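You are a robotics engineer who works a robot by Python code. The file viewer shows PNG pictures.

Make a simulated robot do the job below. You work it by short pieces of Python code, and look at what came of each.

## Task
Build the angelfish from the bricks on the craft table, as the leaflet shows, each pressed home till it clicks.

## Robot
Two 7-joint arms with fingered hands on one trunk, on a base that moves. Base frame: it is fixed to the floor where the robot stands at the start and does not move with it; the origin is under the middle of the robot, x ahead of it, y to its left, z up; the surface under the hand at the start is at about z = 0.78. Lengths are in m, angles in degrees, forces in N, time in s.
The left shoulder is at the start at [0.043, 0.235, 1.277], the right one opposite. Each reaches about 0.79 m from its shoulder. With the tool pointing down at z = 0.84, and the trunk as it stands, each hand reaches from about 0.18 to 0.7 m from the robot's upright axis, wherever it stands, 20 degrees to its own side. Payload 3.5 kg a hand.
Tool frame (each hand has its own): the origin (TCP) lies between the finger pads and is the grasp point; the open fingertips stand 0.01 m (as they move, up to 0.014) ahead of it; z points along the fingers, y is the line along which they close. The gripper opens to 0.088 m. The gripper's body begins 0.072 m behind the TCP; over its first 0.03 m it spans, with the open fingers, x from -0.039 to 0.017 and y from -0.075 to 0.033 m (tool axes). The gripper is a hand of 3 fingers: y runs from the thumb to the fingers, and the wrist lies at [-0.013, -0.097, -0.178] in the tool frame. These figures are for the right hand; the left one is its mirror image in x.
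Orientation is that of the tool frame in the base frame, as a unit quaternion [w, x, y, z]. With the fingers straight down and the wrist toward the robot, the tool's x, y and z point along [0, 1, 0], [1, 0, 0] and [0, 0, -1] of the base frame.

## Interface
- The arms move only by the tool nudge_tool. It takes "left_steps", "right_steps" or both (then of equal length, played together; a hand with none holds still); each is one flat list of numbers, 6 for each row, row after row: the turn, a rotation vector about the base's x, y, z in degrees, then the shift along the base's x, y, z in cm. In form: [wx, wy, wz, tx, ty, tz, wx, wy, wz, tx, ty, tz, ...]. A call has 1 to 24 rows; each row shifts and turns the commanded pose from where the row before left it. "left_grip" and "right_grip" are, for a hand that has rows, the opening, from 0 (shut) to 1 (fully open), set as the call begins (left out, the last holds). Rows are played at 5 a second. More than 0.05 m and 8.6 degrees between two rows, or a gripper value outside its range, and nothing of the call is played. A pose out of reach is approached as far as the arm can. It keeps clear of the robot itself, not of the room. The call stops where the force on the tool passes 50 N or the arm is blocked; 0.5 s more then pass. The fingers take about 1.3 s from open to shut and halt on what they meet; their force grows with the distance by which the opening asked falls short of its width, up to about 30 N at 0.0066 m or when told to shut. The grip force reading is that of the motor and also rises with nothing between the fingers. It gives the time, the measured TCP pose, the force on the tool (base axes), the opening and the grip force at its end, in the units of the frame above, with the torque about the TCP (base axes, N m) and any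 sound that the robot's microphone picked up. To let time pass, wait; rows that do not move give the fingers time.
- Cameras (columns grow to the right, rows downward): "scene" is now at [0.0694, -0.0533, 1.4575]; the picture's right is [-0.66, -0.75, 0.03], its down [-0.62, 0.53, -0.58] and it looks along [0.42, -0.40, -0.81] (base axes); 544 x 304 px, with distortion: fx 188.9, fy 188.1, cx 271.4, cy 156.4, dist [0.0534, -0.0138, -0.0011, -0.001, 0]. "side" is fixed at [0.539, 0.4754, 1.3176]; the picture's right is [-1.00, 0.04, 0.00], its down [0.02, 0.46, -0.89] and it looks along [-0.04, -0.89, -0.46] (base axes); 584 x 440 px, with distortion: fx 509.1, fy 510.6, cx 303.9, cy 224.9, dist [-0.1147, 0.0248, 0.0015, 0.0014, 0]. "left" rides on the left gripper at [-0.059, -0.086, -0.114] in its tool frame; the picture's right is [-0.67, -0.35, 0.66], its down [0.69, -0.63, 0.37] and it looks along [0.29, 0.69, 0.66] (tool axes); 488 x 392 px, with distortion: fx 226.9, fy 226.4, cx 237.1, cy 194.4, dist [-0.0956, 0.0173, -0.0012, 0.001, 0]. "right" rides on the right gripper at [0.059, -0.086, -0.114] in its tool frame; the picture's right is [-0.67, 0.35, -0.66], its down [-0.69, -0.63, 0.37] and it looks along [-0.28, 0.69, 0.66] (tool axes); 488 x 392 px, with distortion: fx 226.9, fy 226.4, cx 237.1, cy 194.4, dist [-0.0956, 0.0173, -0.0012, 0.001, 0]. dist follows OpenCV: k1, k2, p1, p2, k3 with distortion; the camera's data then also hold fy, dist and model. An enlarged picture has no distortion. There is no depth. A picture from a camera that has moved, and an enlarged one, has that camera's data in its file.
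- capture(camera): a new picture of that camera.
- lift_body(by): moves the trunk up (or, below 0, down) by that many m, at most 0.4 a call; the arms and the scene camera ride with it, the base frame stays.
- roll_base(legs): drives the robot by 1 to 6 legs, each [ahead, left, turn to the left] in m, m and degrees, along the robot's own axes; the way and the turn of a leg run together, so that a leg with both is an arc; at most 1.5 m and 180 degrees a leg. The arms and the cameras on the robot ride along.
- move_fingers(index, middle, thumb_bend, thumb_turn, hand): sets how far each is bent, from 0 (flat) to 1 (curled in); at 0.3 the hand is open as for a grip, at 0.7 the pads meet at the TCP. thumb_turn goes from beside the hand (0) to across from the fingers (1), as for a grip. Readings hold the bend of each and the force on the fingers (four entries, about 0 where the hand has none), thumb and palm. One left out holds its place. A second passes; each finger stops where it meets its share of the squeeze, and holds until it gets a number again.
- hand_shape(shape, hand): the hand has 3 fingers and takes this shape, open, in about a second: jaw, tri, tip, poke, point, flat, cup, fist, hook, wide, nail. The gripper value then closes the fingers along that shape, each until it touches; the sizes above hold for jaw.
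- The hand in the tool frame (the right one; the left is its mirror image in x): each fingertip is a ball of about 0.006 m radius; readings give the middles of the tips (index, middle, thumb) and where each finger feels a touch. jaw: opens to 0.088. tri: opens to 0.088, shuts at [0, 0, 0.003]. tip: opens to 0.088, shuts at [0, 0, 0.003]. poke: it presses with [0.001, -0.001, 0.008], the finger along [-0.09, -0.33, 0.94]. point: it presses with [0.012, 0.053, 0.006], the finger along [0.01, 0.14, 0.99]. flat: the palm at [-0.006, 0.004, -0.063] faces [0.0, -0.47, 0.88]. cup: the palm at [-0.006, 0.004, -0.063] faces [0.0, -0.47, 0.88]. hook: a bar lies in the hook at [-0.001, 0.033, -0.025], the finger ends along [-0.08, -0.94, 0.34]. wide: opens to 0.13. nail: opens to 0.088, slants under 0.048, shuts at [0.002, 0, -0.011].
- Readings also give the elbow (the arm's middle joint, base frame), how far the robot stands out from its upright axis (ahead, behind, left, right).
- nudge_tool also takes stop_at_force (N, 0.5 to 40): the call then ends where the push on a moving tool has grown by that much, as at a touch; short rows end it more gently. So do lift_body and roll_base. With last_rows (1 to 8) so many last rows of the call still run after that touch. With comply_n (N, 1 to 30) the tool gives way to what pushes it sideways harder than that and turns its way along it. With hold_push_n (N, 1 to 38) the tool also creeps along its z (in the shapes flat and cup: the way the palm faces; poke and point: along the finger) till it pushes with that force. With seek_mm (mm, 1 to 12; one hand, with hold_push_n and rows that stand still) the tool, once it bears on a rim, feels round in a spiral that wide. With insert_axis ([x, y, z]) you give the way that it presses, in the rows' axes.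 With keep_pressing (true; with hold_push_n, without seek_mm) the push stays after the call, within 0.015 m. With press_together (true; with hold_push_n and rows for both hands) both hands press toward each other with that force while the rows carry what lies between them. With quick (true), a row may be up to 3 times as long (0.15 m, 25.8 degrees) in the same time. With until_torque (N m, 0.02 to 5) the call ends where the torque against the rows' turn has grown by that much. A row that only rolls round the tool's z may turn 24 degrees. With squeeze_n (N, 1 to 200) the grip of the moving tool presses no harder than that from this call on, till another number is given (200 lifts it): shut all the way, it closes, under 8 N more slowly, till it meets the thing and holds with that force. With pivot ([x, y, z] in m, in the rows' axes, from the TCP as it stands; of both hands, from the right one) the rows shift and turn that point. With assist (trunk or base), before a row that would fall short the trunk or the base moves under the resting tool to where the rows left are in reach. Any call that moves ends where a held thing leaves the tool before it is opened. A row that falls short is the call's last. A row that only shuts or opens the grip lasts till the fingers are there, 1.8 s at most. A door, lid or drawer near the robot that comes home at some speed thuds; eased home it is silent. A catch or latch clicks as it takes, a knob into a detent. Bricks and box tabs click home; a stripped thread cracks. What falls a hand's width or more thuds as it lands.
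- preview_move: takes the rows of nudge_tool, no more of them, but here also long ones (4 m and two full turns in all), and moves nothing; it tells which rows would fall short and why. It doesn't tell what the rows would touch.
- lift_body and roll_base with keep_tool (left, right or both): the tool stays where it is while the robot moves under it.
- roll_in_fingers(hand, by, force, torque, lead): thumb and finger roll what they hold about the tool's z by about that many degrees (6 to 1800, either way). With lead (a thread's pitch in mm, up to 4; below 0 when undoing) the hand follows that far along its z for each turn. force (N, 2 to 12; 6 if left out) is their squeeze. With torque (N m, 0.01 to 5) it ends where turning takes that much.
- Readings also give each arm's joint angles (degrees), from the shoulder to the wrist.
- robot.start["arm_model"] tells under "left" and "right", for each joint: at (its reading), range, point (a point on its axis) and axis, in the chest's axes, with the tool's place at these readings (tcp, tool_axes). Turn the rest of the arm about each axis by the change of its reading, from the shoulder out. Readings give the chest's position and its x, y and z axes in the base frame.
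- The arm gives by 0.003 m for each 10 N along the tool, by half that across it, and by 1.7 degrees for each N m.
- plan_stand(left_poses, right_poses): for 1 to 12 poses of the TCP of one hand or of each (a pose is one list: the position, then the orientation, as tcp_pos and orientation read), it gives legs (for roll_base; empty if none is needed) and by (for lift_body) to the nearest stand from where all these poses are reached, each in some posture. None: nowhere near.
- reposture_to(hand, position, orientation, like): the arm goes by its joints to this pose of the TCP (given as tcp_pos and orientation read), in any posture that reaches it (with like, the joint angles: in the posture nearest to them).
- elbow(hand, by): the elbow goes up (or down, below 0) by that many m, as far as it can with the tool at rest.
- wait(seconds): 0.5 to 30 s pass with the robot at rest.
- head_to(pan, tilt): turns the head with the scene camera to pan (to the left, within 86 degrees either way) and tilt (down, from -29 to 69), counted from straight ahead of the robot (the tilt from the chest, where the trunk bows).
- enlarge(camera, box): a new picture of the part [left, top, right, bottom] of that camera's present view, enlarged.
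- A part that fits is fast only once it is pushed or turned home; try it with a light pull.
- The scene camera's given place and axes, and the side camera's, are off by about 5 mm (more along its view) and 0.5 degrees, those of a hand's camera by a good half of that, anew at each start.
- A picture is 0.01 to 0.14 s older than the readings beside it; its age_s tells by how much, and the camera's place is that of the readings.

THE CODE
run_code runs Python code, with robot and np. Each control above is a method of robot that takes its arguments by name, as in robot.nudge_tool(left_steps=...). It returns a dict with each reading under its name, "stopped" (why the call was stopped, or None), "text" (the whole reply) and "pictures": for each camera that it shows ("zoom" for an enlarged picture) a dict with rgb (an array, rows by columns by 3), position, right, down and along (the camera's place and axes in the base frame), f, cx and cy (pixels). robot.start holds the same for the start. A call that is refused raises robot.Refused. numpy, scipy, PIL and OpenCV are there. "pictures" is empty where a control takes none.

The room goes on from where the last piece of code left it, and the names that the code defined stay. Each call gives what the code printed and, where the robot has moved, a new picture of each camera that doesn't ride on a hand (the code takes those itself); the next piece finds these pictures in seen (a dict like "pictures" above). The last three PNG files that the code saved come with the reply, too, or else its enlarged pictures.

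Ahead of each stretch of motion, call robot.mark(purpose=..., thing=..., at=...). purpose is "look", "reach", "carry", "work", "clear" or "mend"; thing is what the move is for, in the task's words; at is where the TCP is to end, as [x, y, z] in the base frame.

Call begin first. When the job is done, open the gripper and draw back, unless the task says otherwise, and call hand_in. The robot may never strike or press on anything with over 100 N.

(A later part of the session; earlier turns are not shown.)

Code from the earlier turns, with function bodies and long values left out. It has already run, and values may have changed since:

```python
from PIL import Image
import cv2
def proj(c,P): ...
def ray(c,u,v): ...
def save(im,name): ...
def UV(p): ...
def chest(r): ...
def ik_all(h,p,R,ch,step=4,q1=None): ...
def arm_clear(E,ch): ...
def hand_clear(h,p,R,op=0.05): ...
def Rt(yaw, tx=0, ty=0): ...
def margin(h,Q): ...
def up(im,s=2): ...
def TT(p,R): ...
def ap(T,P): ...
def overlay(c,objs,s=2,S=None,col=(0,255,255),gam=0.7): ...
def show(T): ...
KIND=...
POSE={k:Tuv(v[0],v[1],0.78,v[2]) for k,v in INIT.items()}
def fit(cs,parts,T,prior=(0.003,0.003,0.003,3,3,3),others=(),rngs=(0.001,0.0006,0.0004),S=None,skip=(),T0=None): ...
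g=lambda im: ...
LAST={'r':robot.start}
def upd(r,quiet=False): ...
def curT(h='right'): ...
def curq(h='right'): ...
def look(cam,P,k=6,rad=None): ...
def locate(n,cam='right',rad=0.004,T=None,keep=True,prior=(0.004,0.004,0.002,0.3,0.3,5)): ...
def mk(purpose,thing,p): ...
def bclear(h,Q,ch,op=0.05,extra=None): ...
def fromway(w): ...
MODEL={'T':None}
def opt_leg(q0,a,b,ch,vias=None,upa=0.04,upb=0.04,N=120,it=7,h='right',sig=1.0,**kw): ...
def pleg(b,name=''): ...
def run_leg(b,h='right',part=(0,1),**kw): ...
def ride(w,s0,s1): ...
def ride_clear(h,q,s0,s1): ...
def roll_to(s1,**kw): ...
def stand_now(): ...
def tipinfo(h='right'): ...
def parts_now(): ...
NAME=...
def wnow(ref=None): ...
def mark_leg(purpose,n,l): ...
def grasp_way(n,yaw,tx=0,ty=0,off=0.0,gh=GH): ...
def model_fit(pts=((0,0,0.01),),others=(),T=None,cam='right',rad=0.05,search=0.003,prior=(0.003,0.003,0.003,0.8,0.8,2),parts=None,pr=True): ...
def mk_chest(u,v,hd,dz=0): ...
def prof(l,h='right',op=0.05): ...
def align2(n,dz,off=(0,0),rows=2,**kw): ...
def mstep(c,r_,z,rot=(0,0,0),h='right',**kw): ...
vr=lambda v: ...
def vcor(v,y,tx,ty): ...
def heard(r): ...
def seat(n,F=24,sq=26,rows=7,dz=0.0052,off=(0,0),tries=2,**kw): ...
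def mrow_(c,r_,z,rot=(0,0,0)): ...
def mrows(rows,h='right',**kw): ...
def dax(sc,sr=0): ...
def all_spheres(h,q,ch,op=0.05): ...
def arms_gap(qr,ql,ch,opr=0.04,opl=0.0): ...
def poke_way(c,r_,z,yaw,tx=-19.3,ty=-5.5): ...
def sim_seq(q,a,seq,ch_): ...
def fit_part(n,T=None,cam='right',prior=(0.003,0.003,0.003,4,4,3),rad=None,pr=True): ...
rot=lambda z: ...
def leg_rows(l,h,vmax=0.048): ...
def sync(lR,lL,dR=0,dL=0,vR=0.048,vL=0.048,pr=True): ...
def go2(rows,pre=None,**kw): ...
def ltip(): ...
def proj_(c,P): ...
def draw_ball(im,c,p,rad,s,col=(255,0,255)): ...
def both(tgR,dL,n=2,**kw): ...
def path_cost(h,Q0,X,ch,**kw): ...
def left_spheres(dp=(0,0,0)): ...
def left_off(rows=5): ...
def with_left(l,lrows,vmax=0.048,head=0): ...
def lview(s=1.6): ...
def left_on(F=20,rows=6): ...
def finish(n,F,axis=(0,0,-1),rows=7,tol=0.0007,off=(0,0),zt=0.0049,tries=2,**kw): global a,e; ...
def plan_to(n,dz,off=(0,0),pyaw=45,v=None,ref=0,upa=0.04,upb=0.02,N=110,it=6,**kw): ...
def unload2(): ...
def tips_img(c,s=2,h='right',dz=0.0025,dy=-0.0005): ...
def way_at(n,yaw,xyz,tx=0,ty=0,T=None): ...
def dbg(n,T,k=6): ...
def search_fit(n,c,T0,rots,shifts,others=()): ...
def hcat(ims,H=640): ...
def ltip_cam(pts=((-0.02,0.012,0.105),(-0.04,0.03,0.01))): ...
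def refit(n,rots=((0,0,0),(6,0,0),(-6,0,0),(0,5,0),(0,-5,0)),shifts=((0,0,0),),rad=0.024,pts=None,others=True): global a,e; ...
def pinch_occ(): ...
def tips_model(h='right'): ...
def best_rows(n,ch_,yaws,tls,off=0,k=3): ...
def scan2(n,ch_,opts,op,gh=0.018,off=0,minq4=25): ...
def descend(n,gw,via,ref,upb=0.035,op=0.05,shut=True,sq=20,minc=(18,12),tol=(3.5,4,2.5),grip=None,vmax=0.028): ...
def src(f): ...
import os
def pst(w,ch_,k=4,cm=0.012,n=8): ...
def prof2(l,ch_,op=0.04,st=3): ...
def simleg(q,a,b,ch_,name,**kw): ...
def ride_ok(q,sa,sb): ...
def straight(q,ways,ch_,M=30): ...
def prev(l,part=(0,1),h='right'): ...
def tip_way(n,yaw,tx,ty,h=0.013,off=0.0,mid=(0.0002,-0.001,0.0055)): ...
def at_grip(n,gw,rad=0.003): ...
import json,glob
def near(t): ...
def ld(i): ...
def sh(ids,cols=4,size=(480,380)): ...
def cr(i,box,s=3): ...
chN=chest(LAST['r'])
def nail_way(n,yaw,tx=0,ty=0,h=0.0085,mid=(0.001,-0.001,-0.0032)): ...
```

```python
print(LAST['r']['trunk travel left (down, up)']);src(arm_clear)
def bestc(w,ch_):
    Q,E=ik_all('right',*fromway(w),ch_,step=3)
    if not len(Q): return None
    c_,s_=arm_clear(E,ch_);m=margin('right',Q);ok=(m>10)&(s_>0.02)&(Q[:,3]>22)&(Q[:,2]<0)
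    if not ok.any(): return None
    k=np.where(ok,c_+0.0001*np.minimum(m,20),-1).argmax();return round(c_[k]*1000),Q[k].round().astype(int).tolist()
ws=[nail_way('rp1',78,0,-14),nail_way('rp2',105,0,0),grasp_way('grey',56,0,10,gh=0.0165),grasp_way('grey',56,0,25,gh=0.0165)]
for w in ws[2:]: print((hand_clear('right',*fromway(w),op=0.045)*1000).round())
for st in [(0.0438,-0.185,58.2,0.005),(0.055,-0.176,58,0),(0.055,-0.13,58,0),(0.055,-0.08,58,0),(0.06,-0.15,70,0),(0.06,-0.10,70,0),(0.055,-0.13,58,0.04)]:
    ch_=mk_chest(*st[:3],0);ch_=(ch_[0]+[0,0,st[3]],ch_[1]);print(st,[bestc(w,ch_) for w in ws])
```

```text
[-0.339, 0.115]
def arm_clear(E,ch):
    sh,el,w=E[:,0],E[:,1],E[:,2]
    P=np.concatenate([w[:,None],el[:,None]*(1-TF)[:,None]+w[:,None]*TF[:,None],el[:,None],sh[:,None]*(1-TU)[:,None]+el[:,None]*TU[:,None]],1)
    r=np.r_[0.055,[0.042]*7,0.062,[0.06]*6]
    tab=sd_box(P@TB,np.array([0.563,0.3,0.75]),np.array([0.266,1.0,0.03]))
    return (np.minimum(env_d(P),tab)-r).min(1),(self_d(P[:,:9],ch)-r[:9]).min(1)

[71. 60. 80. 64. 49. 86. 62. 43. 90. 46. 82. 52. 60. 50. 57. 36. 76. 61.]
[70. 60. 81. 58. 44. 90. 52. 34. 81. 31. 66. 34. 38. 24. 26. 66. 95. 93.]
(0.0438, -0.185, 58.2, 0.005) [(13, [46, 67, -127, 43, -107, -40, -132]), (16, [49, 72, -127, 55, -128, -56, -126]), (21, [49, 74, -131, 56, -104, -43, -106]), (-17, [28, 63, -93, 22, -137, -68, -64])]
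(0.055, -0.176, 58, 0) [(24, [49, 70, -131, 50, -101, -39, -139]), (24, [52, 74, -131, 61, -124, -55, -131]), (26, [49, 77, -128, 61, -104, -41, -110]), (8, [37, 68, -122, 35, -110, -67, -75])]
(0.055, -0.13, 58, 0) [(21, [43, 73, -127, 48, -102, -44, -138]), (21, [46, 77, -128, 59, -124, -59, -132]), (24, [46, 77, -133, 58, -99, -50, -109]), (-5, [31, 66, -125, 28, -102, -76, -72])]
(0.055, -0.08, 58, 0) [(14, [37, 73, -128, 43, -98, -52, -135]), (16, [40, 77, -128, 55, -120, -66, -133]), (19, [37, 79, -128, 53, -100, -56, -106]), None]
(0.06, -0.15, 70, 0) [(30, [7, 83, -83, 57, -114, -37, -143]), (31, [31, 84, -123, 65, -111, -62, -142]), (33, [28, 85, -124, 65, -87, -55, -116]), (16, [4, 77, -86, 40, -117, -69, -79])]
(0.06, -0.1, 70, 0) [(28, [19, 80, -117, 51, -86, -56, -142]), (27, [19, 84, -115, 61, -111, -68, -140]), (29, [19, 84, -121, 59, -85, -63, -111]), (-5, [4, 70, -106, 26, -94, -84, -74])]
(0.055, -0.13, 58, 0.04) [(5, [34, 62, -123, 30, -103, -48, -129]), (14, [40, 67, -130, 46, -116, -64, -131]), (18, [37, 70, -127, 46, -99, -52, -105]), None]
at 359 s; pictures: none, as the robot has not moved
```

```python
ws=[nail_way('rp1',78,0,-14),nail_way('rp2',105,0,0),grasp_way('grey',56,0,20,gh=0.0165),grasp_way('grB',-100,7,0,gh=0.018)]
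for st in [(0.06,v,hd,0) for hd in (66,72,78) for v in (-0.21,-0.18,-0.15)]:
    ch_=mk_chest(*st);print(st,[bestc(w,ch_) for w in ws])
```

```text
(0.06, -0.21, 66, 0) [(30, [25, 80, -92, 58, -121, -27, -142]), (32, [46, 80, -128, 67, -119, -52, -137]), (28, [16, 81, -84, 55, -133, -45, -87]), (70, [-38, 72, -15, 53, 99, -63, 142])]
(0.06, -0.18, 66, 0) [(30, [22, 81, -92, 57, -118, -31, -142]), (31, [43, 81, -129, 66, -116, -56, -139]), (28, [19, 81, -96, 53, -120, -53, -90]), (70, [-35, 73, -25, 46, 108, -57, 133])]
(0.06, -0.15, 66, 0) [(30, [25, 81, -104, 56, -106, -39, -144]), (30, [40, 81, -130, 65, -113, -61, -140]), (28, [25, 79, -116, 50, -102, -63, -92]), (70, [-32, 70, -26, 35, 112, -57, 123])]
(0.06, -0.21, 72, 0) [(30, [1, 82, -65, 60, -130, -25, -140]), (34, [37, 84, -125, 69, -111, -56, -141]), (28, [-5, 81, -62, 56, -136, -46, -87]), (70, [-44, 72, -21, 51, 109, -54, 136])]
(0.06, -0.18, 72, 0) [(30, [1, 83, -71, 59, -120, -32, -143]), (33, [34, 84, -127, 67, -108, -61, -143]), (28, [-2, 82, -74, 54, -123, -53, -90]), (70, [-41, 70, -27, 42, 117, -52, 126])]
(0.06, -0.15, 72, 0) [(30, [1, 83, -77, 57, -113, -38, -144]), (32, [28, 84, -123, 66, -107, -64, -143]), (28, [4, 82, -92, 50, -108, -63, -92]), (70, [-38, 61, -10, 28, 107, -59, 116])]
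(0.06, -0.21, 78, 0) [(30, [-17, 81, -49, 60, -129, -27, -141]), (35, [22, 87, -115, 69, -108, -59, -143]), (28, [-20, 80, -50, 56, -133, -48, -89]), (70, [-44, 73, -41, 47, 132, -43, 123])]
(0.06, -0.18, 78, 0) [(30, [-17, 82, -55, 58, -119, -34, -143]), (34, [19, 86, -116, 68, -104, -64, -144]), (28, [-17, 81, -63, 53, -120, -56, -91]), (70, [-44, 66, -32, 35, 130, -49, 116])]
(0.06, -0.15, 78, 0) [(30, [-17, 82, -61, 56, -113, -41, -143]), (32, [13, 86, -114, 65, -102, -68, -144]), (28, [-8, 80, -87, 49, -100, -68, -92]), None]
at 359 s; pictures: none, as the robot has not moved
```

```python
X2=(0.06,-0.185,66,0);chX=mk_chest(*X2);sN=stand_now()
wr0=np.r_[0.46,0.13,1.02,205,0,0]
lr0=simleg(curq(),wnow(226),wr0,chN,'retract',upa=0.04,upb=0,skip=('blkSB',),N=50,it=4,op=0.05)
w1=ride(wr0,sN,X2);print(w1.round(2),ride_ok(lr0['Q'][-1],sN,X2))
g1=nail_way('rp1',78,0,-14)
v=[[0.56,0.19,1.01,165,0,0],[0.70,0.15,1.0,105,-3,0],[0.757,-0.03,0.93,72,-5,-3],[0.775,-0.15,0.87,74,-2,-10]]
la=simleg(lr0['Q'][-1],w1,g1,chX,'there',vias=v,upa=0,upb=0.03,skip=('rp1',),N=130,it=8,op=0.035,sig=0.7);prof2(la,chX,op=0.035,st=3)
```

```text
retract cost 1.15 arm/hand/self/joint/err/viol/len [134  84 165   3   0   0  17] qend [  75   41  -70   57  161 -124  -72]
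[  0.43   0.18   1.01 212.82   0.     0.  ] (array([132.,  81.]), 78)
there cost 2.17 arm/hand/self/joint/err/viol/len [ 30  21 232   3   2   0 110] qend [ 24  81 -95  58  48  31  21]
0 [  0.43   0.18   1.01 212.82   0.     0.  ] [  75   41  -70   58  161 -124  -72] 141 129 232 3
3 [  0.44   0.18   1.01 204.4    0.05  -0.13] [  73   44  -69   58  159 -119  -70] 134 111 239 5
6 [  0.46   0.18   1.01 194.36   0.1   -0.26] [  71   47  -67   59  157 -112  -68] 126 93 247 7
9 [  0.48   0.18   1.01 182.81   0.14  -0.37] [  69   51  -66   61  154 -104  -65] 116 76 256 10
12 [  0.5    0.18   1.   169.91   0.16  -0.44] [ 66  55 -65  64 150 -95 -61] 106 62 266 14
15 [  0.53   0.18   1.   155.9    0.14  -0.42] [ 64  60 -64  66 147 -85 -56] 96 55 276 17
18 [  0.56   0.17   1.   141.07   0.05  -0.28] [ 61  64 -64  69 143 -74 -50] 86 50 285 21
21 [  0.6    0.16   0.99 125.73  -0.17   0.  ] [ 59  69 -65  70 139 -64 -44] 85 43 294 25
24 [  0.65   0.14   0.99 110.21  -0.6    0.2 ] [ 56  74 -66  71 137 -54 -38] 74 45 303 27
27 [ 0.7   0.1   0.98 94.93 -1.07 -0.97] [ 51  80 -67  72 133 -43 -32] 50 44 313 31
30 [ 0.75  0.05  0.96 80.39 -1.33 -3.88] [ 48  86 -72  75 124 -30 -23] 39 41 320 40
33 [ 0.78 -0.02  0.93 69.11 -1.29 -7.94] [ 47  92 -83  80 108 -15  -7] 39 26 326 55
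36 [  0.78  -0.09   0.9   66.37  -0.95 -11.08] [ 42  95 -90  83  80  -3  16] 47 24 330 52
39 [  0.78  -0.15   0.87  69.34  -0.53 -12.93] [ 28  95 -83  81  67   7  19] 48 27 334 52
42 [  0.79  -0.19   0.83  74.79  -0.18 -13.75] [ 27  90 -92  71  54  22  21] 38 26 333 55
45 [  0.79  -0.21   0.79  78.     0.   -14.  ] [ 24  81 -95  58  48  31  21] 30 21 325 52
at 359 s; pictures: none, as the robot has not moved
```

```python
wr0=np.r_[0.47,0.14,1.0,186,0,0]
lr0=opt_leg(curq(),wnow(226),wr0,chN,upa=0.045,upb=0,skip=('blkSB',),N=80,it=5,op=0.05,endm=0.01);pleg(lr0);prof2(lr0,chN,st=5)
print(ride_ok(lr0['Q'][-1],sN,X2),ride_clear('left',curq('left'),sN,X2))
X=lr0['X'];k=np.where(X[:,2]>X[0,2]+0.042)[0][0];pt=k/(len(X)-1);print(pt,X[k])
if lr0['info'][5]<1.5 and lr0['info'][4]<3 and lr0['info'][3]>4:
    mk('clear',NAME['blkSB'],fromway(X[k])[0]);r=run_leg(lr0,part=(0,pt),grip=0.58,pre=unload2(),vmax=0.04);print(heard(r))
    if not r['stopped'] and not heard(r):
        mk('reach',NAME['rp1'],fromway(g1)[0]);upd(robot.hand_shape(shape='nail',hand='right'))
        r=run_leg(lr0,part=(pt,1),grip=0.14,vmax=0.04);r=roll_to(X2);tipinfo()
```

```text
cost 0.71 arm/hand/self/joint/err/viol/len [105  60 165  10   0   0  27] qend [  71   43  -68   58  154 -109  -68]
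0 [  0.38   0.17   0.94 226.61   0.53   0.34] [  75   15  -73   33  152 -128  -91] 173 139 165 12
5 [  0.38   0.17   0.96 225.49   0.76   0.18] [  76   19  -73   40  154 -128  -86] 171 143 176 10
10 [  0.38   0.17   0.97 220.92   1.71  -0.46] [  75   24  -72   49  153 -123  -82] 158 137 191 11
15 [  0.38   0.16   0.98 215.5    2.78  -1.17] [  74   29  -71   57  151 -117  -78] 146 128 203 13
20 [  0.38   0.16   0.98 209.49   3.78  -1.82] [  73   34  -70   64  148 -111  -74] 137 119 215 16
25 [  0.4    0.15   0.99 203.21   4.32  -2.16] [  71   38  -69   67  146 -107  -72] 131 106 225 18
30 [  0.42   0.15   0.99 197.09   4.12  -2.29] [  71   40  -68   67  147 -105  -70] 129 90 231 17
35 [  0.44   0.15   1.   191.55   3.61  -2.47] [  71   42  -68   64  148 -105  -69] 126 81 235 16
40 [  0.46   0.15   1.   187.05   2.43  -2.03] [  71   43  -67   61  150 -105  -68] 120 73 238 14
45 [  0.47   0.14   1.   186.     0.     0.  ] [  71   43  -68   58  154 -109  -68] 105 60 238 10
(array([102.,  57.]), 59) [547. 591.]
0.42696629213483145 [  0.3809   0.1597   0.9779 213.3288   3.1691  -1.4272]
t 360.8 stopped None | uvz [0.3819 0.1597 0.9755] yaw -146.7 z-axis [ 0.035  0.054 -0.998] read [0.3816 0.1589 0.9755] F [-0.3 -0.3 -0.3] w 0.0503 gf 0.1
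   q [71.6, 31.0, -67.1, 62.0, 147.6, -117.2, -73.4] elbow [ 0.48  -0.073  1.199]
   >> stops so far: 1
   rows 7 err mm [ 1.   0.1 -2.4] deg [ 0.18 -0.11 -0.04]
[]
t 363.6 stopped None | uvz [0.4696 0.1398 1.    ] yaw -173.9 z-axis [-0.004  0.    -1.   ] read [0.4706 0.1393 0.9998] F [-0.5 -0.2  0.8] w 0.0138 gf 0.0
   q [68.3, 43.6, -62.5, 61.0, 151.4, -111.1, -64.3] elbow [ 0.521 -0.124  1.208]
   >> stops so far: 1
   rows 7 err mm [-0.4 -0.2  0. ] deg [0.01 0.23 0.14]
leg [0.0048, -0.0121, 7.82] stand [ 0.0591 -0.1831 65.9037  0.0036]
t 364.8 stopped None | uvz [0.4341 0.1934 1.0011] yaw -166.0 z-axis [-0.003 -0.    -1.   ] read [0.4344 0.1921 1.0005] F [ 0.3 -0.3 -0.4] w 0.0131 gf 0.1
   q [68.4, 43.5, -62.5, 61.0, 151.5, -111.2, -64.2] elbow [ 0.522 -0.059  1.212]
   >> stops so far: 1
   t 364.8 tips [[0.002, 0.0126, -0.0106], [-0.0069, -0.0033, -0.0393], [0.0014, -0.0132, -0.0102]] ff [0.0, 0.0, 0.1, 0.0, 0.0, 0.0] w 0.0131 gf 0.1
at 365 s; pictures: scene, side
```

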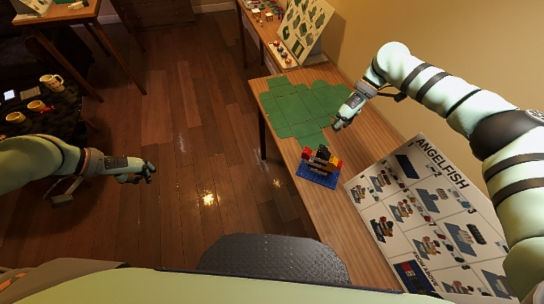

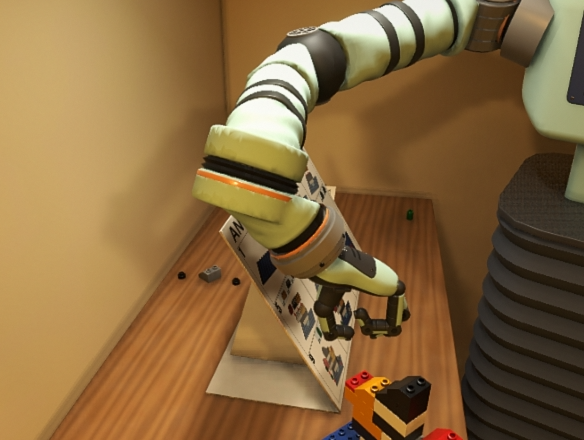

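```python
Tt=curT();mid=ap(Tt,[0.0015,0,-0.008])
cs_=look('side',mid,k=6);cr_=look('right',mid,k=4);csc=look('scene',mid,k=6)
def tool_grid(c,s=3,x=0.0015,ys=np.arange(-0.04,0.0401,0.005),zs=np.arange(-0.03,0.0051,0.005)):
    im=up(g(c['rgb']),s).copy()
    for y in ys:
        for z in zs:
            p=(np.array(proj(c,ap(c['tool'],[x,y,z]))).ravel()[:2]+0.5)*s
            cv2.circle(im,(int(p[0]),int(p[1])),3 if abs(y)<1e-6 or abs(z)<1e-6 else 2,(255,0,0) if abs(y)<1e-6 or abs(z)<1e-6 else (0,255,255),-1)
    return im
save(tool_grid(cs_),'a');save(up(g(cr_['rgb']),3),'b')
z1=robot.enlarge(camera='side',box=[335,360,445,440])['pictures']['zoom']['rgb'];save(up(g(z1),2),'c')
```

```text
at 365 s; pictures: a.png, b.png, c.png
```

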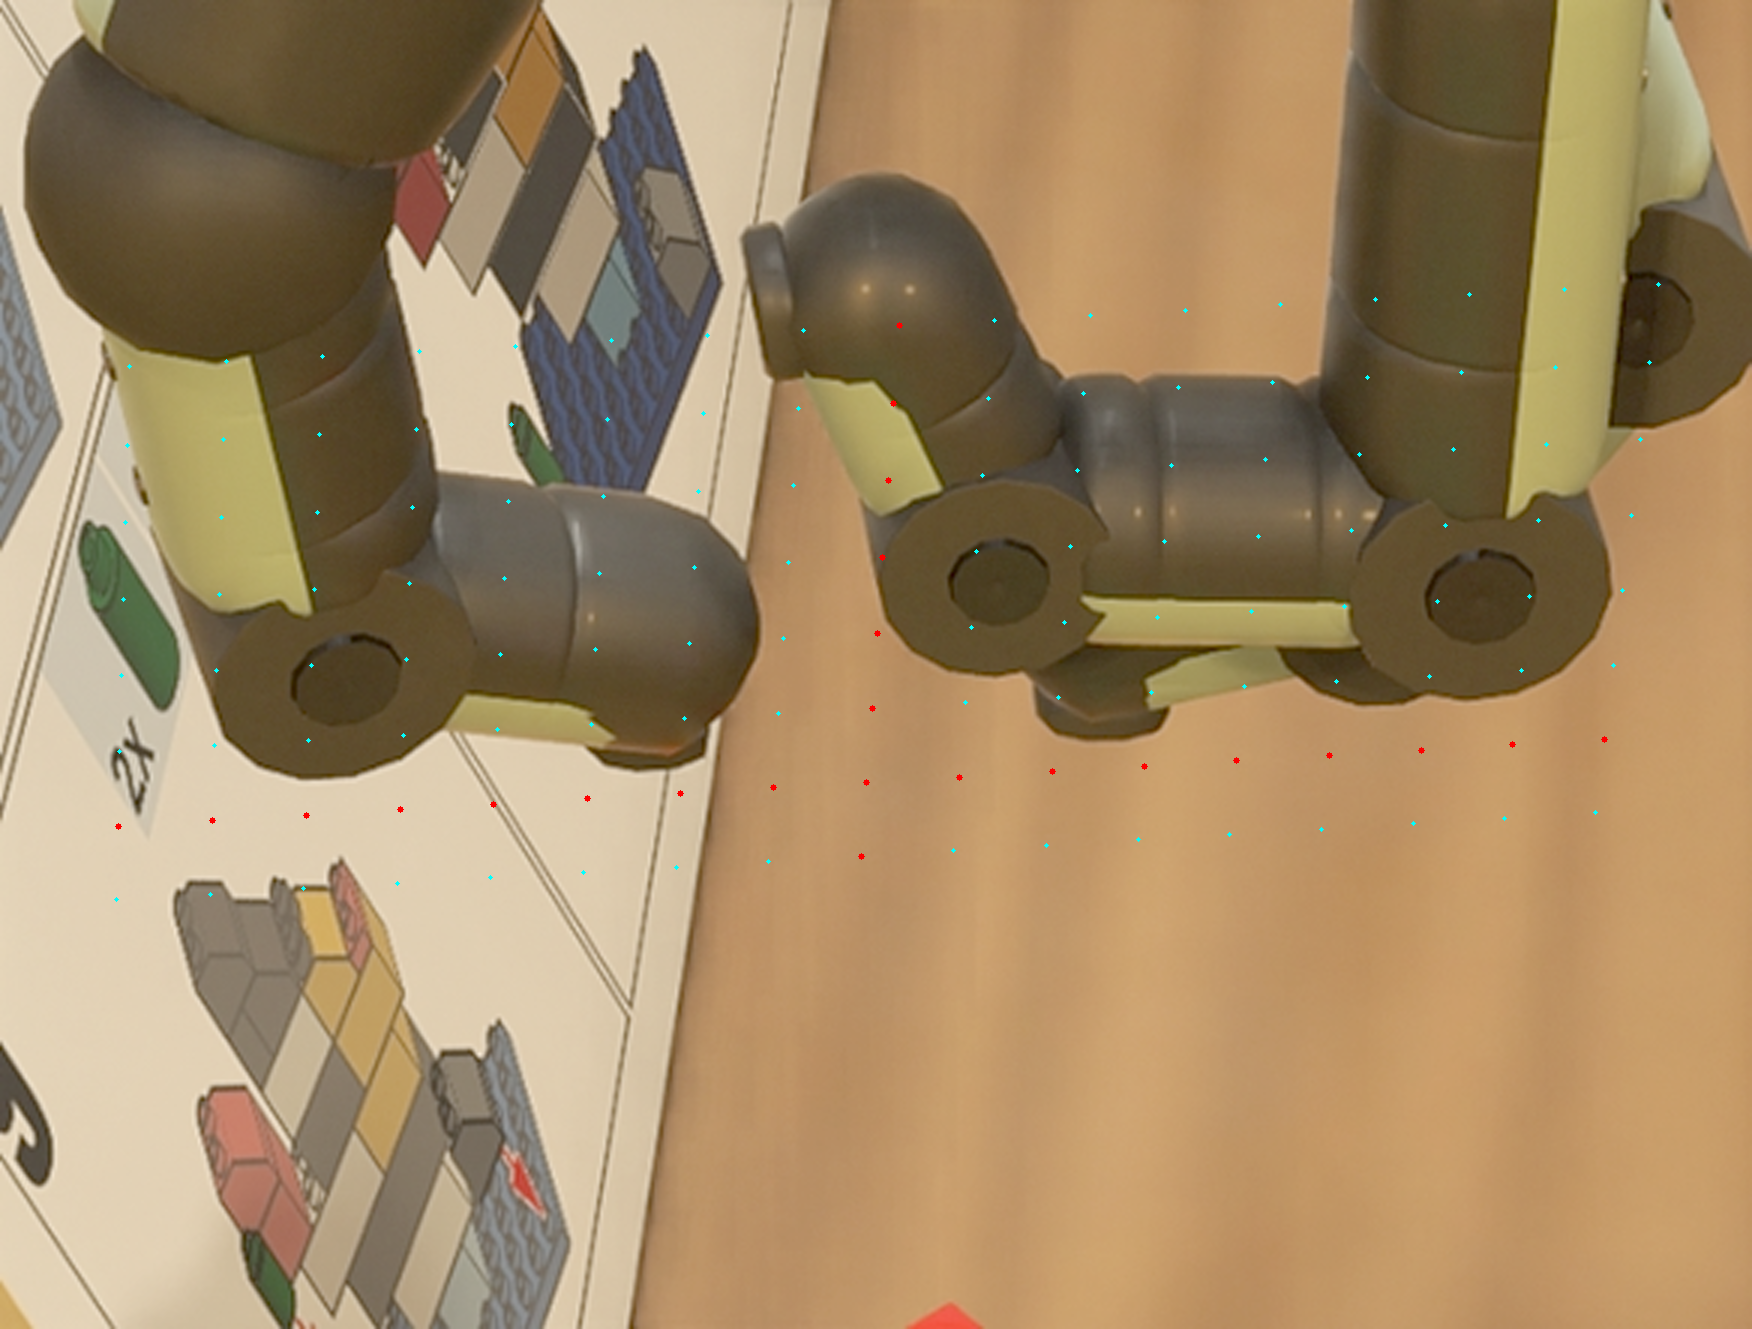

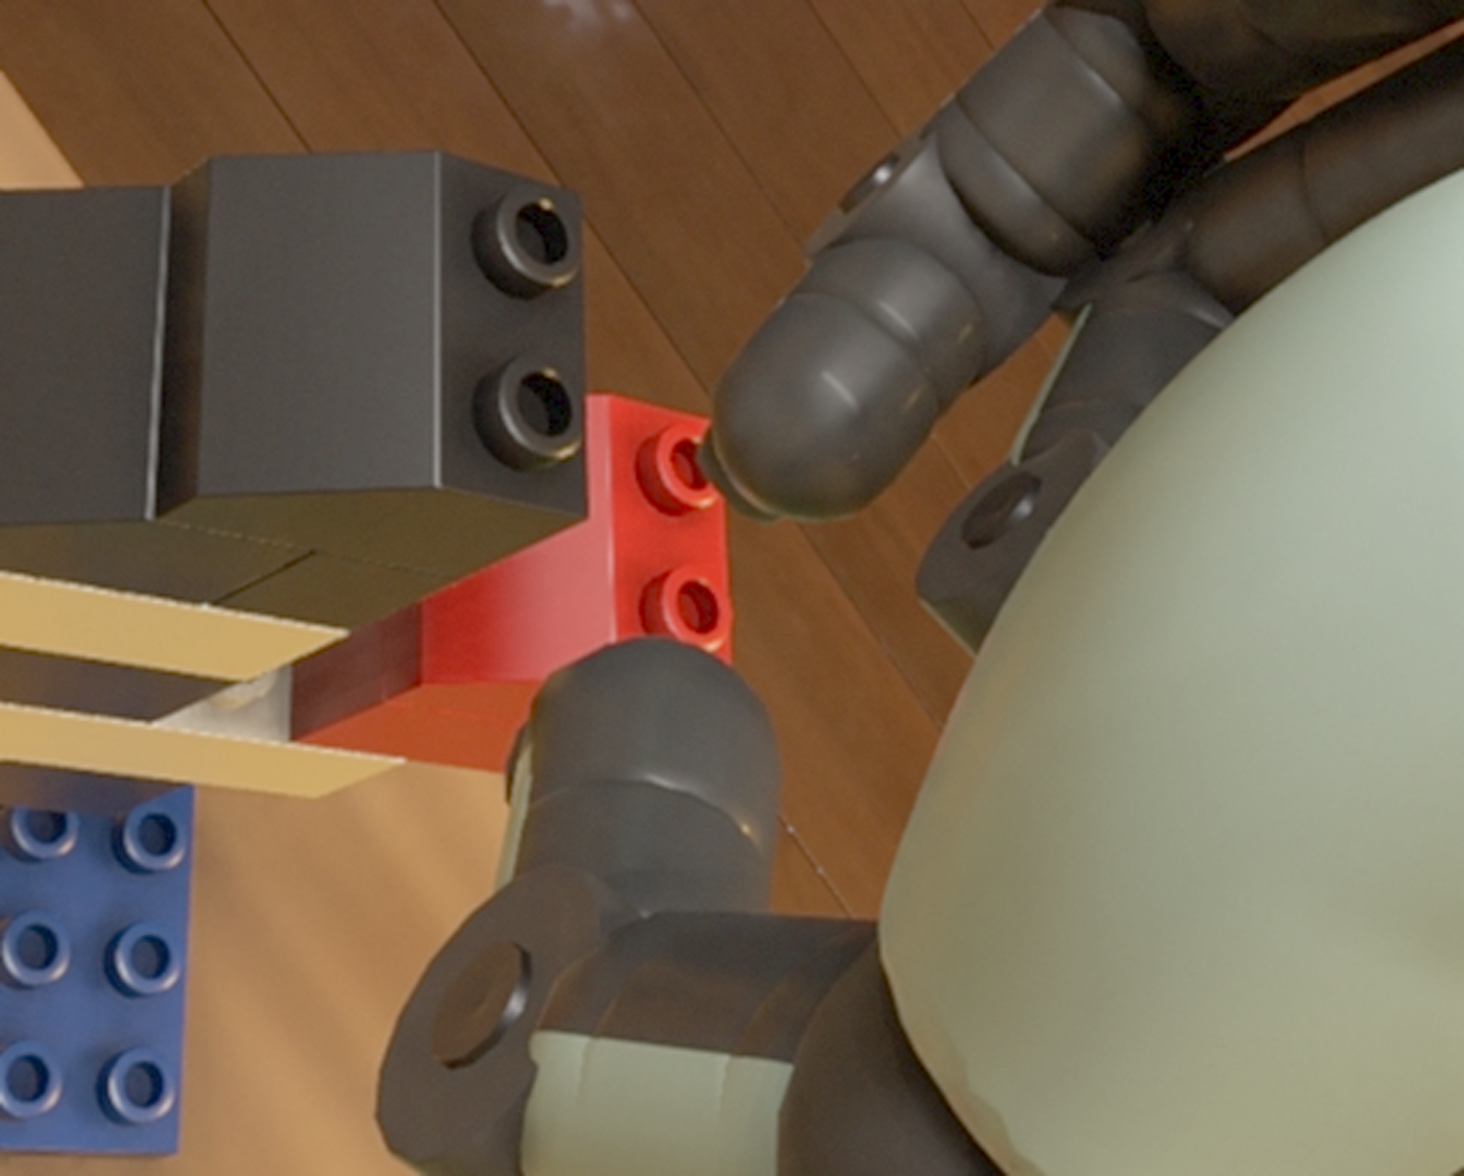

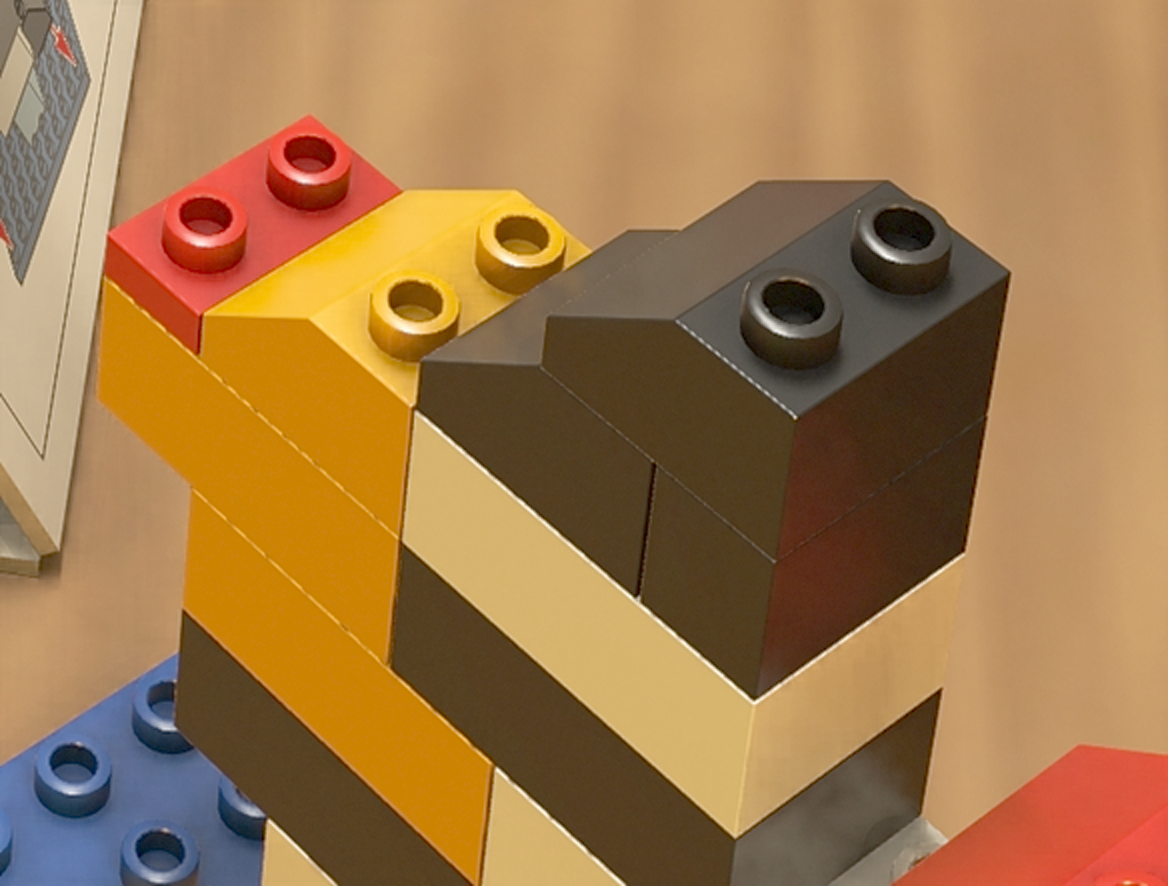

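```python
Tm_r,cs1=model_fit([(-0.02,0,0.13),(0.03,0,0.10),(-0.05,0.02,0.02)],rad=0.04,search=0.005)
T_s,info=fit([look('side',ap(Tm_r,[0.005,0,0.125]),k=5)],parts_now(),Tm_r,prior=(0.004,0.004,0.004,0.1,0.1,0.3),rngs=(0.003,0.002,0.001,0.0006));print(show(T_s),info)
dS=ap(T_s,[0,0,0.13])-ap(Tm_r,[0,0,0.13]);print('side minus hand cam mm',UV(dS)*1000)
Ti=np.linalg.inv(curT())
def px3(c,u,v,s=3): return ((u+0.5)/s-0.5,(v+0.5)/s-0.5)
def tri2(a,b):
    ra=np.array(ray(cr_,*px3(cr_,*a))).ravel();rb=np.array(ray(cs_,*px3(cs_,*b))).ravel();pa=cr_['position'];pb=cs_['position']-dS
    ra/=np.linalg.norm(ra);rb/=np.linalg.norm(rb);t=np.linalg.lstsq(np.c_[ra,-rb],pb-pa,rcond=None)[0];A=pa+t[0]*ra;Bq=pb+t[1]*rb
    return (ap(Ti,A)*1000).round(1),round(np.linalg.norm(A-Bq)*1000,1),t
r1=tri2((657,757),(640,606));print('thumb ball',r1,'r mm',119/3/cr_['f']*r1[2][0]*1000,120/3/cs_['f']*r1[2][1]*1000)
print('index nail (front edge mid / side view front)',tri2((735,497),(1040,700)))
im=up(g(cr_['rgb']),3).copy()
for off,col in (((0,0,0),(255,0,0)),((0,-0.0005,0.0025),(0,255,255))):
    for t,rr in zip((LAST['r']['right_fingertips'][0],LAST['r']['right_fingertips'][2]),(0.0056,0.0064)):
        P=ap(curT(),np.array(t)+off);p=(np.array(proj(cr_,P)).ravel()[:2]+0.5)*3;d=(P-cr_['position'])@cr_['along'];cv2.circle(im,(int(p[0]),int(p[1])),int(3*cr_['f']*rr/d),col,1);cv2.circle(im,(int(p[0]),int(p[1])),3,col,-1)
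save(im,'b')
```

```text
model right u 0.3934 v 0.1651 z 0.7800 yaw -44.13 tilt(-0.13,0.07) | d mm [0.4 1.7 1.1] {'n': 3964, 'nvis': 4062, 'med_mm': 0.162, 'sd': array([0.04, 0.03, 0.08, 0.02, 0.02, 0.02])}
u 0.3916 v 0.1624 z 0.7784 yaw -44.06 tilt(0.04,0.04) {'n': 1267, 'nvis': 1276, 'med_mm': 0.132, 'sd': array([0.19, 0.19, 0.27, 0.04, 0.02, 0.05])}
side minus hand cam mm [-1.4348 -2.7634 -1.6212]
thumb ball (array([  2.9, -14. , -11.2]), np.float64(0.0), array([0.1352, 0.4915])) r mm 6.057456769153737 6.502127929039306
index nail (front edge mid / side view front) (array([ 2.1,  7.7, -3.9]), np.float64(0.1), array([0.1532, 0.4994]))
at 365 s; pictures: b.png
```

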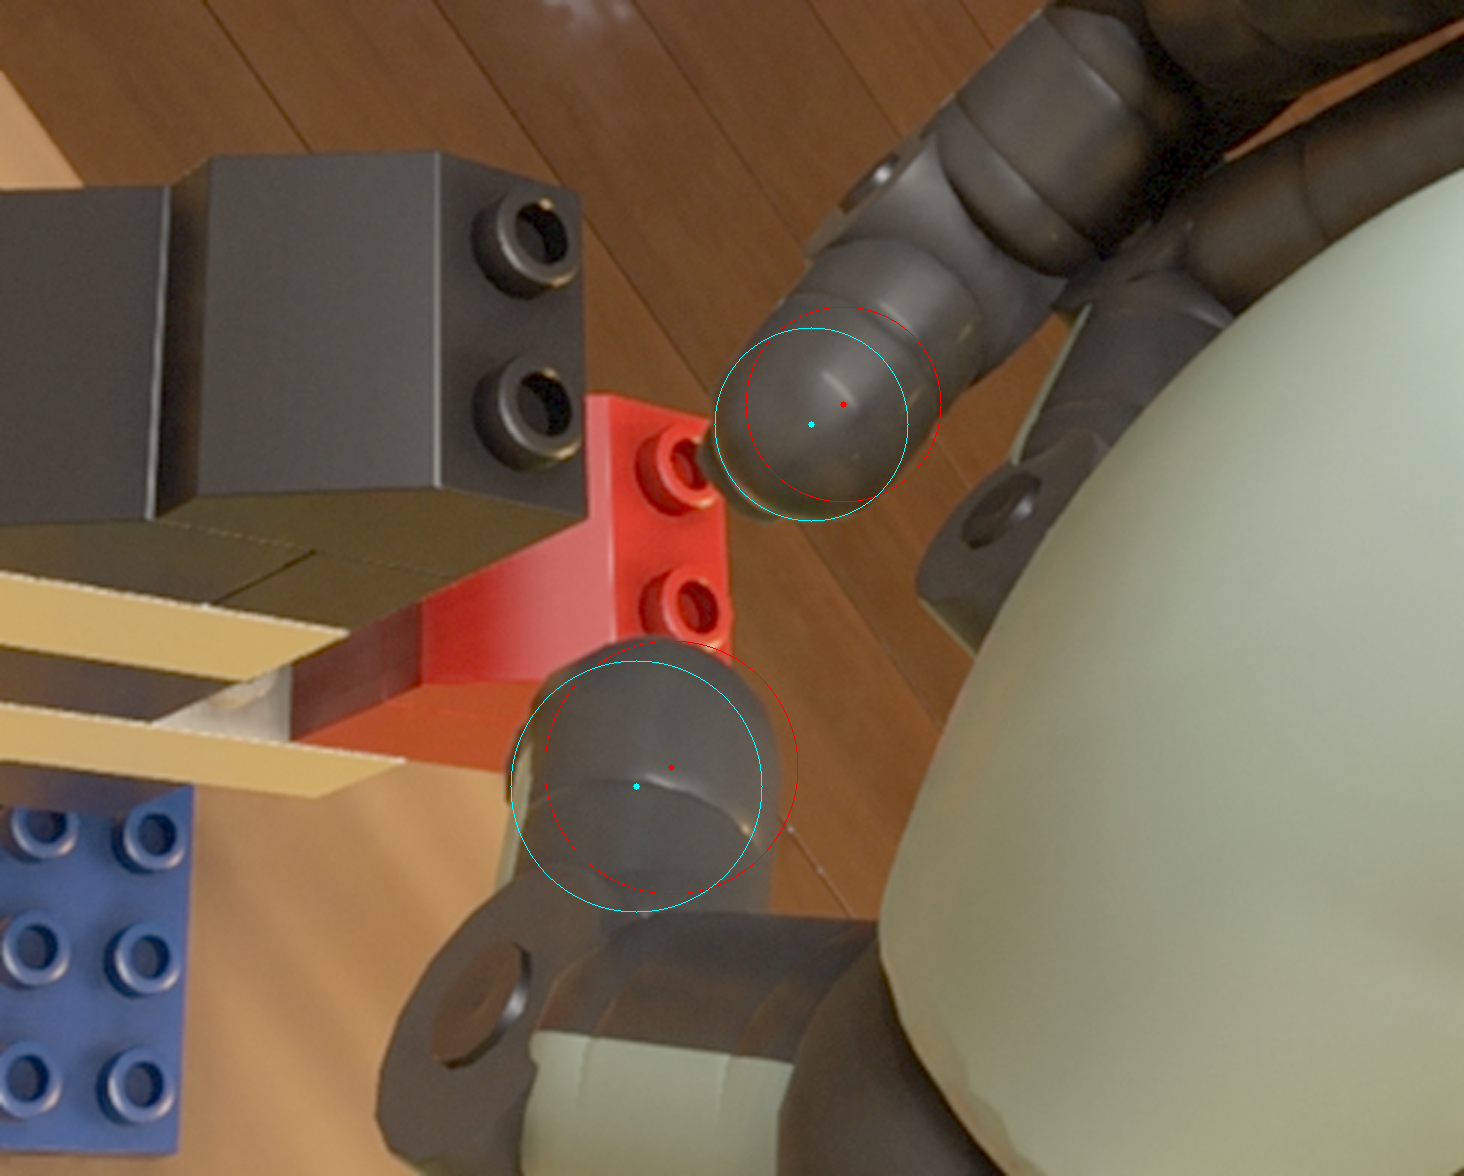

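```python
MODEL['T']=Tm_r;TO=np.array([0.001,-0.0008,-0.0003]);NM=(0.0022,-0.0011,-0.0033)
def nail_way(n,yaw,tx=0,ty=0,h=0.0074,mid=None):
    R=Rt(yaw,tx,ty);c=POSE[n][:3,3]+[0,0,h];return np.r_[UV(c-R@np.array(NM if mid is None else mid)),yaw,tx,ty]
chN=chest(LAST['r']);g1=nail_way('rp1',76,0,-13,h=0.020)
v=[[0.56,0.19,1.0,150,0,0],[0.71,0.13,0.98,98,-2,-1],[0.765,-0.03,0.92,70,-3,-6],[0.78,-0.15,0.865,72,-1,-12]]
la=opt_leg(curq(),wnow(194),g1,chN,vias=v,upa=0,upb=0.02,skip=('rp1',),N=150,it=9,op=0.025,sig=0.6,endm=0.01,want=(0.04,0.035));pleg(la);prof2(la,chN,op=0.025,st=3);prev(la)
```

```text
cost 2.21 arm/hand/self/joint/err/viol/len [ 29  20 239  12   2   0  94] qend [ 16  82 -81  59  37  27  31]
0 [  0.43   0.19   1.   194.    -0.15  -0.03] [  68   43  -63   60  152 -111  -65] 119 104 239 12
3 [  0.45   0.19   1.   186.8   -0.04  -0.44] [  67   46  -61   60  150 -107  -63] 115 89 245 14
6 [  0.47   0.19   1.   178.22   0.09  -0.91] [  65   49  -60   61  148 -101  -62] 107 73 253 16
9 [  0.5    0.19   1.   168.33   0.26  -1.42] [ 63  52 -59  62 145 -95 -59] 99 60 261 19
12 [  0.53   0.19   1.   157.3    0.47  -1.96] [ 61  56 -58  63 142 -88 -56] 95 50 269 22
15 [  0.57   0.18   0.99 145.31   0.72  -2.5 ] [ 59  60 -57  64 139 -80 -53] 89 45 278 25
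18 [  0.61   0.17   0.99 132.62   1.    -3.05] [ 56  64 -57  64 136 -72 -49] 90 44 286 28
21 [  0.65   0.15   0.99 119.49   1.27  -3.69] [ 53  68 -57  64 133 -64 -44] 71 47 295 31
24 [  0.7    0.12   0.98 106.24   1.38  -4.76] [ 49  73 -58  66 129 -55 -38] 50 49 305 35
27 [ 0.73  0.07  0.97 93.23  1.14 -6.63] [ 44  80 -60  72 123 -42 -30] 42 46 316 41
30 [ 0.76  0.02  0.95 80.8   0.63 -9.15] [ 39  88 -65  79 111 -27 -17] 46 38 325 53
33 [  0.77  -0.05   0.92  71.75   0.26 -11.29] [ 35  93 -73  85  91 -14   4] 55 36 330 54
36 [  0.77  -0.1    0.89  67.73   0.23 -12.32] [ 23  94 -68  85  64  -7  27] 59 38 335 53
39 [  0.77  -0.15   0.86  67.87   0.28 -12.75] [ 10  93 -61  81  54   1  30] 53 35 337 54
42 [  0.78  -0.19   0.83  72.26   0.14 -12.95] [ 15  90 -75  72  45  16  30] 42 27 335 57
45 [  0.79  -0.21   0.8   76.     0.   -13.  ] [ 16  82 -81  59  37  27  31] 29 20 329 57
every row is in reach
right fingertips at the last pose, as now bent (base frame): [[0.737, -0.351, 0.807], [0.733, -0.366, 0.836], [0.726, -0.374, 0.807]]
at 365 s; pictures: scene, side
```

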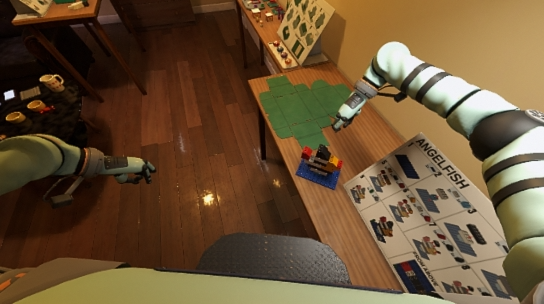

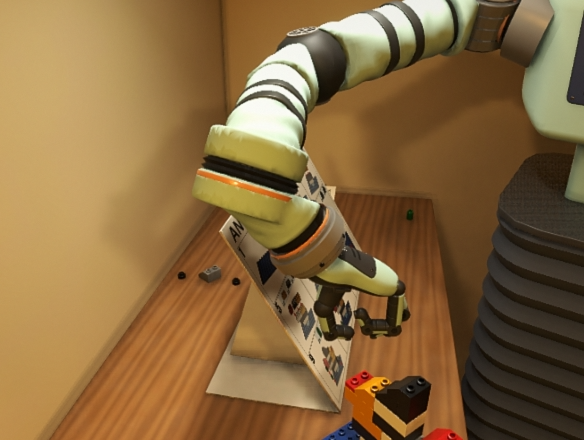

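```python
X=la['X'];k=np.where(X[:,2]>0.858)[0][-1];pt=k/(len(X)-1);print(pt,X[k])
mark_leg('reach','rp1',la);r=run_leg(la,part=(0,pt),grip=0.07,vmax=0.045);tipinfo();print(heard(r),np.round(np.ravel(bclear('right',curq()[None],chest(LAST['r']),0.025))*1000))
ims=[]
for n in ('rp1','grey','rp2'):
    try:
        T,c=locate(n,rad=0.006,prior=(0.005,0.005,0.001,0.2,0.2,1 if n!='grey' else 4));POSE[n]=T;ims.append(overlay(c,[(KIND[n],T)],1.3))
    except Exception as ex: print(n,ex)
save(hcat(ims,480),'a')
```

```text
0.6179775280898876 [  0.774   -0.151    0.861   67.8412   0.2794 -12.7455]
t 370.2 stopped None | uvz [ 0.7754 -0.1535  0.8615] yaw 68.0 z-axis [ 0.202 -0.092 -0.975] read [ 0.7754 -0.1538  0.8606] F [-0.1 -0.6  0. ] w 0.0061 gf 0.1
   q [8.3, 92.5, -58.4, 82.1, 55.8, -0.8, 28.5] elbow [ 0.577 -0.362  1.254]
   >> stops so far: 1
   rows 22 err mm [ 1.4 -2.4  0.5] deg [-0.28  0.04  0.15]
   t 370.2 tips [[0.0025, 0.0097, -0.0103], [-0.0071, -0.003, -0.0409], [0.0015, -0.0104, -0.0123]] ff [0.0, 0.1, 0.0, 0.1, 0.1, 0.0] w 0.0061 gf 0.1
[] [   53.    37.   337. 54500.]
rp1 right u 0.7886 v -0.2086 z 0.7801 yaw 2.90 tilt(-0.02,-0.02) | d mm [-0.4  0.7  0.1] {'n': 72, 'nvis': 72, 'med_mm': 0.077, 'sd': array([0.55, 0.09, 0.81, 0.2 , 0.2 , 1.  ])}
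grey right u 0.7349 v -0.2191 z 0.7803 yaw -33.86 tilt(-0.21,-0.08) | d mm [-0.5  0.6  0.3] {'n': 204, 'nvis': 219, 'med_mm': 0.068, 'sd': array([0.17, 0.08, 0.42, 0.18, 0.17, 0.23])}
rp2 right u 0.6796 v -0.2069 z 0.7796 yaw -4.85 tilt(0.01,-0.00) | d mm [ 0.6 -0.5  0. ] {'n': 10, 'nvis': 10, 'med_mm': 0.106, 'sd': array([0.2 , 0.23, 1.  , 0.2 , 0.2 , 1.  ])}
at 370 s; pictures: scene, side, a.png
```

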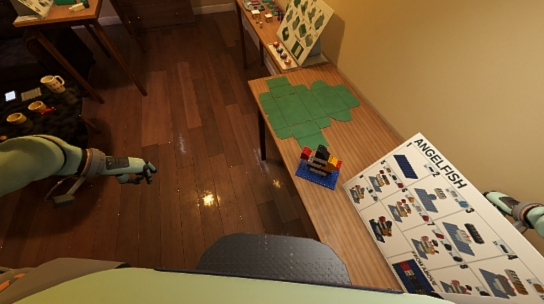

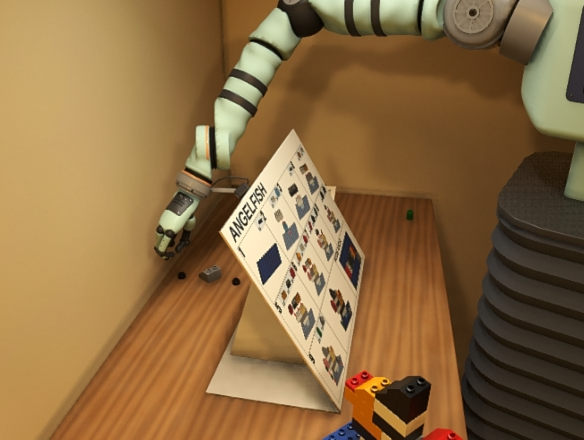

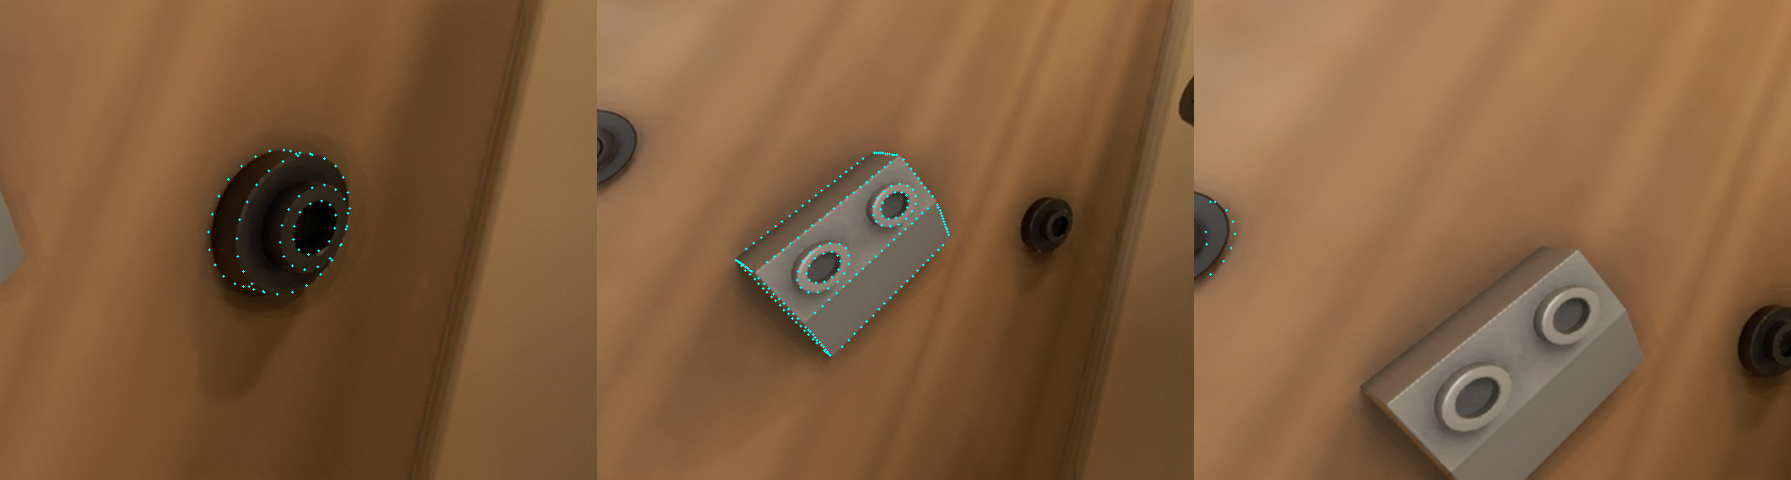

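```python
g1=nail_way('rp1',76,-3,-12,h=0.0138);chN=chest(LAST['r'])
l=opt_leg(curq(),wnow(68),g1,chN,vias=[np.r_[g1[0]-0.005,g1[1]+0.022,g1[2]+0.035,73,-2,-12.3]],upa=0,upb=0.012,skip=('rp1',),N=80,it=5,op=0.025,sig=0.2,endm=0.01);pleg(l)
def two(n,T=None,k=6,rad=0.016,name='a',s=1.8):
    T=POSE[n] if T is None else T;c1=look('right',ap(T,[0,0,0.009]),rad=rad);c2=look('side',ap(T,[0,0,0.012]),k=k)
    a_=overlay(c1,[(KIND[n],T)],s);b_=g(c2['rgb']);H_,W_=b_.shape[:2];p=np.array(proj(c2,ap(T,[0,0,0.012]))).ravel();x0=int(np.clip(p[0]-110,0,W_-220));y0=int(np.clip(p[1]-100,0,H_-170));b_=up(b_[y0:y0+170,x0:x0+220],4)
    save(hcat([a_,b_],700),name);return c1,c2
def nails_in(n,T=None):
    T=POSE[n] if T is None else T;M=np.linalg.inv(TT(T[:3,3],Rt(wnow()[3])@np.diag([1,1,-1.]) ))
    t=np.array(LAST['r']['right_fingertips']);pi=t[0]+TO+[-0.0007,-0.0042,0.007];pth=t[2]+TO+[0,0.0038,0.0076]
    out=[(ap(M,ap(curT(),p))*1000).round(1) for p in (pi,pth,np.array(NM))];print('nail fronts (x,y,height) index/thumb/mid',out);return out
if l['info'][0]>20 and l['info'][1]>14 and l['info'][4]<3:
    mark_leg('reach','rp1',l);r=run_leg(l,vmax=0.022);tipinfo()
    T,c=locate('rp1',rad=0.003,prior=(0.003,0.003,0.0012,0.1,0.1,1));POSE['rp1']=T;two('rp1');nails_in('rp1')
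```

```text
cost 0.69 arm/hand/self/joint/err/viol/len [ 29  20 325  53   1   0   9] qend [ 17  80 -83  55  40  32  27]
t 372.1 stopped None | uvz [ 0.7918 -0.2084  0.7907] yaw 75.8 z-axis [ 0.214  0.006 -0.977] read [ 0.7902 -0.2074  0.7904] F [-0.2 -0.2 -0.7] w 0.0061 gf 0.0
   q [14.5, 80.6, -79.5, 56.8, 40.0, 30.9, 26.3] elbow [ 0.572 -0.343  1.195]
   >> stops so far: 1
   rows 7 err mm [ 0.2 -0.3 -0.5] deg [ 0.43  0.01 -0.23]
   t 372.1 tips [[0.0025, 0.0097, -0.0103], [-0.0071, -0.003, -0.0409], [0.0015, -0.0104, -0.0123]] ff [0.1, 0.1, 0.1, 0.0, 0.1, 0.1] w 0.0061 gf 0.0
rp1 right u 0.7887 v -0.2108 z 0.7803 yaw 0.90 tilt(-0.02,-0.02) | d mm [ 0.1 -2.1  0.1] {'n': 34, 'nvis': 38, 'med_mm': 0.09, 'sd': array([0.82, 0.63, 0.93, 0.1 , 0.1 , 1.  ])}
nail fronts (x,y,height) index/thumb/mid [array([ 1.1,  7.5, 13.7]), array([ 1.1, -4.6, 14.4]), array([ 0.4,  1.7, 13.2])]
at 372 s; pictures: scene, side, a.png
```

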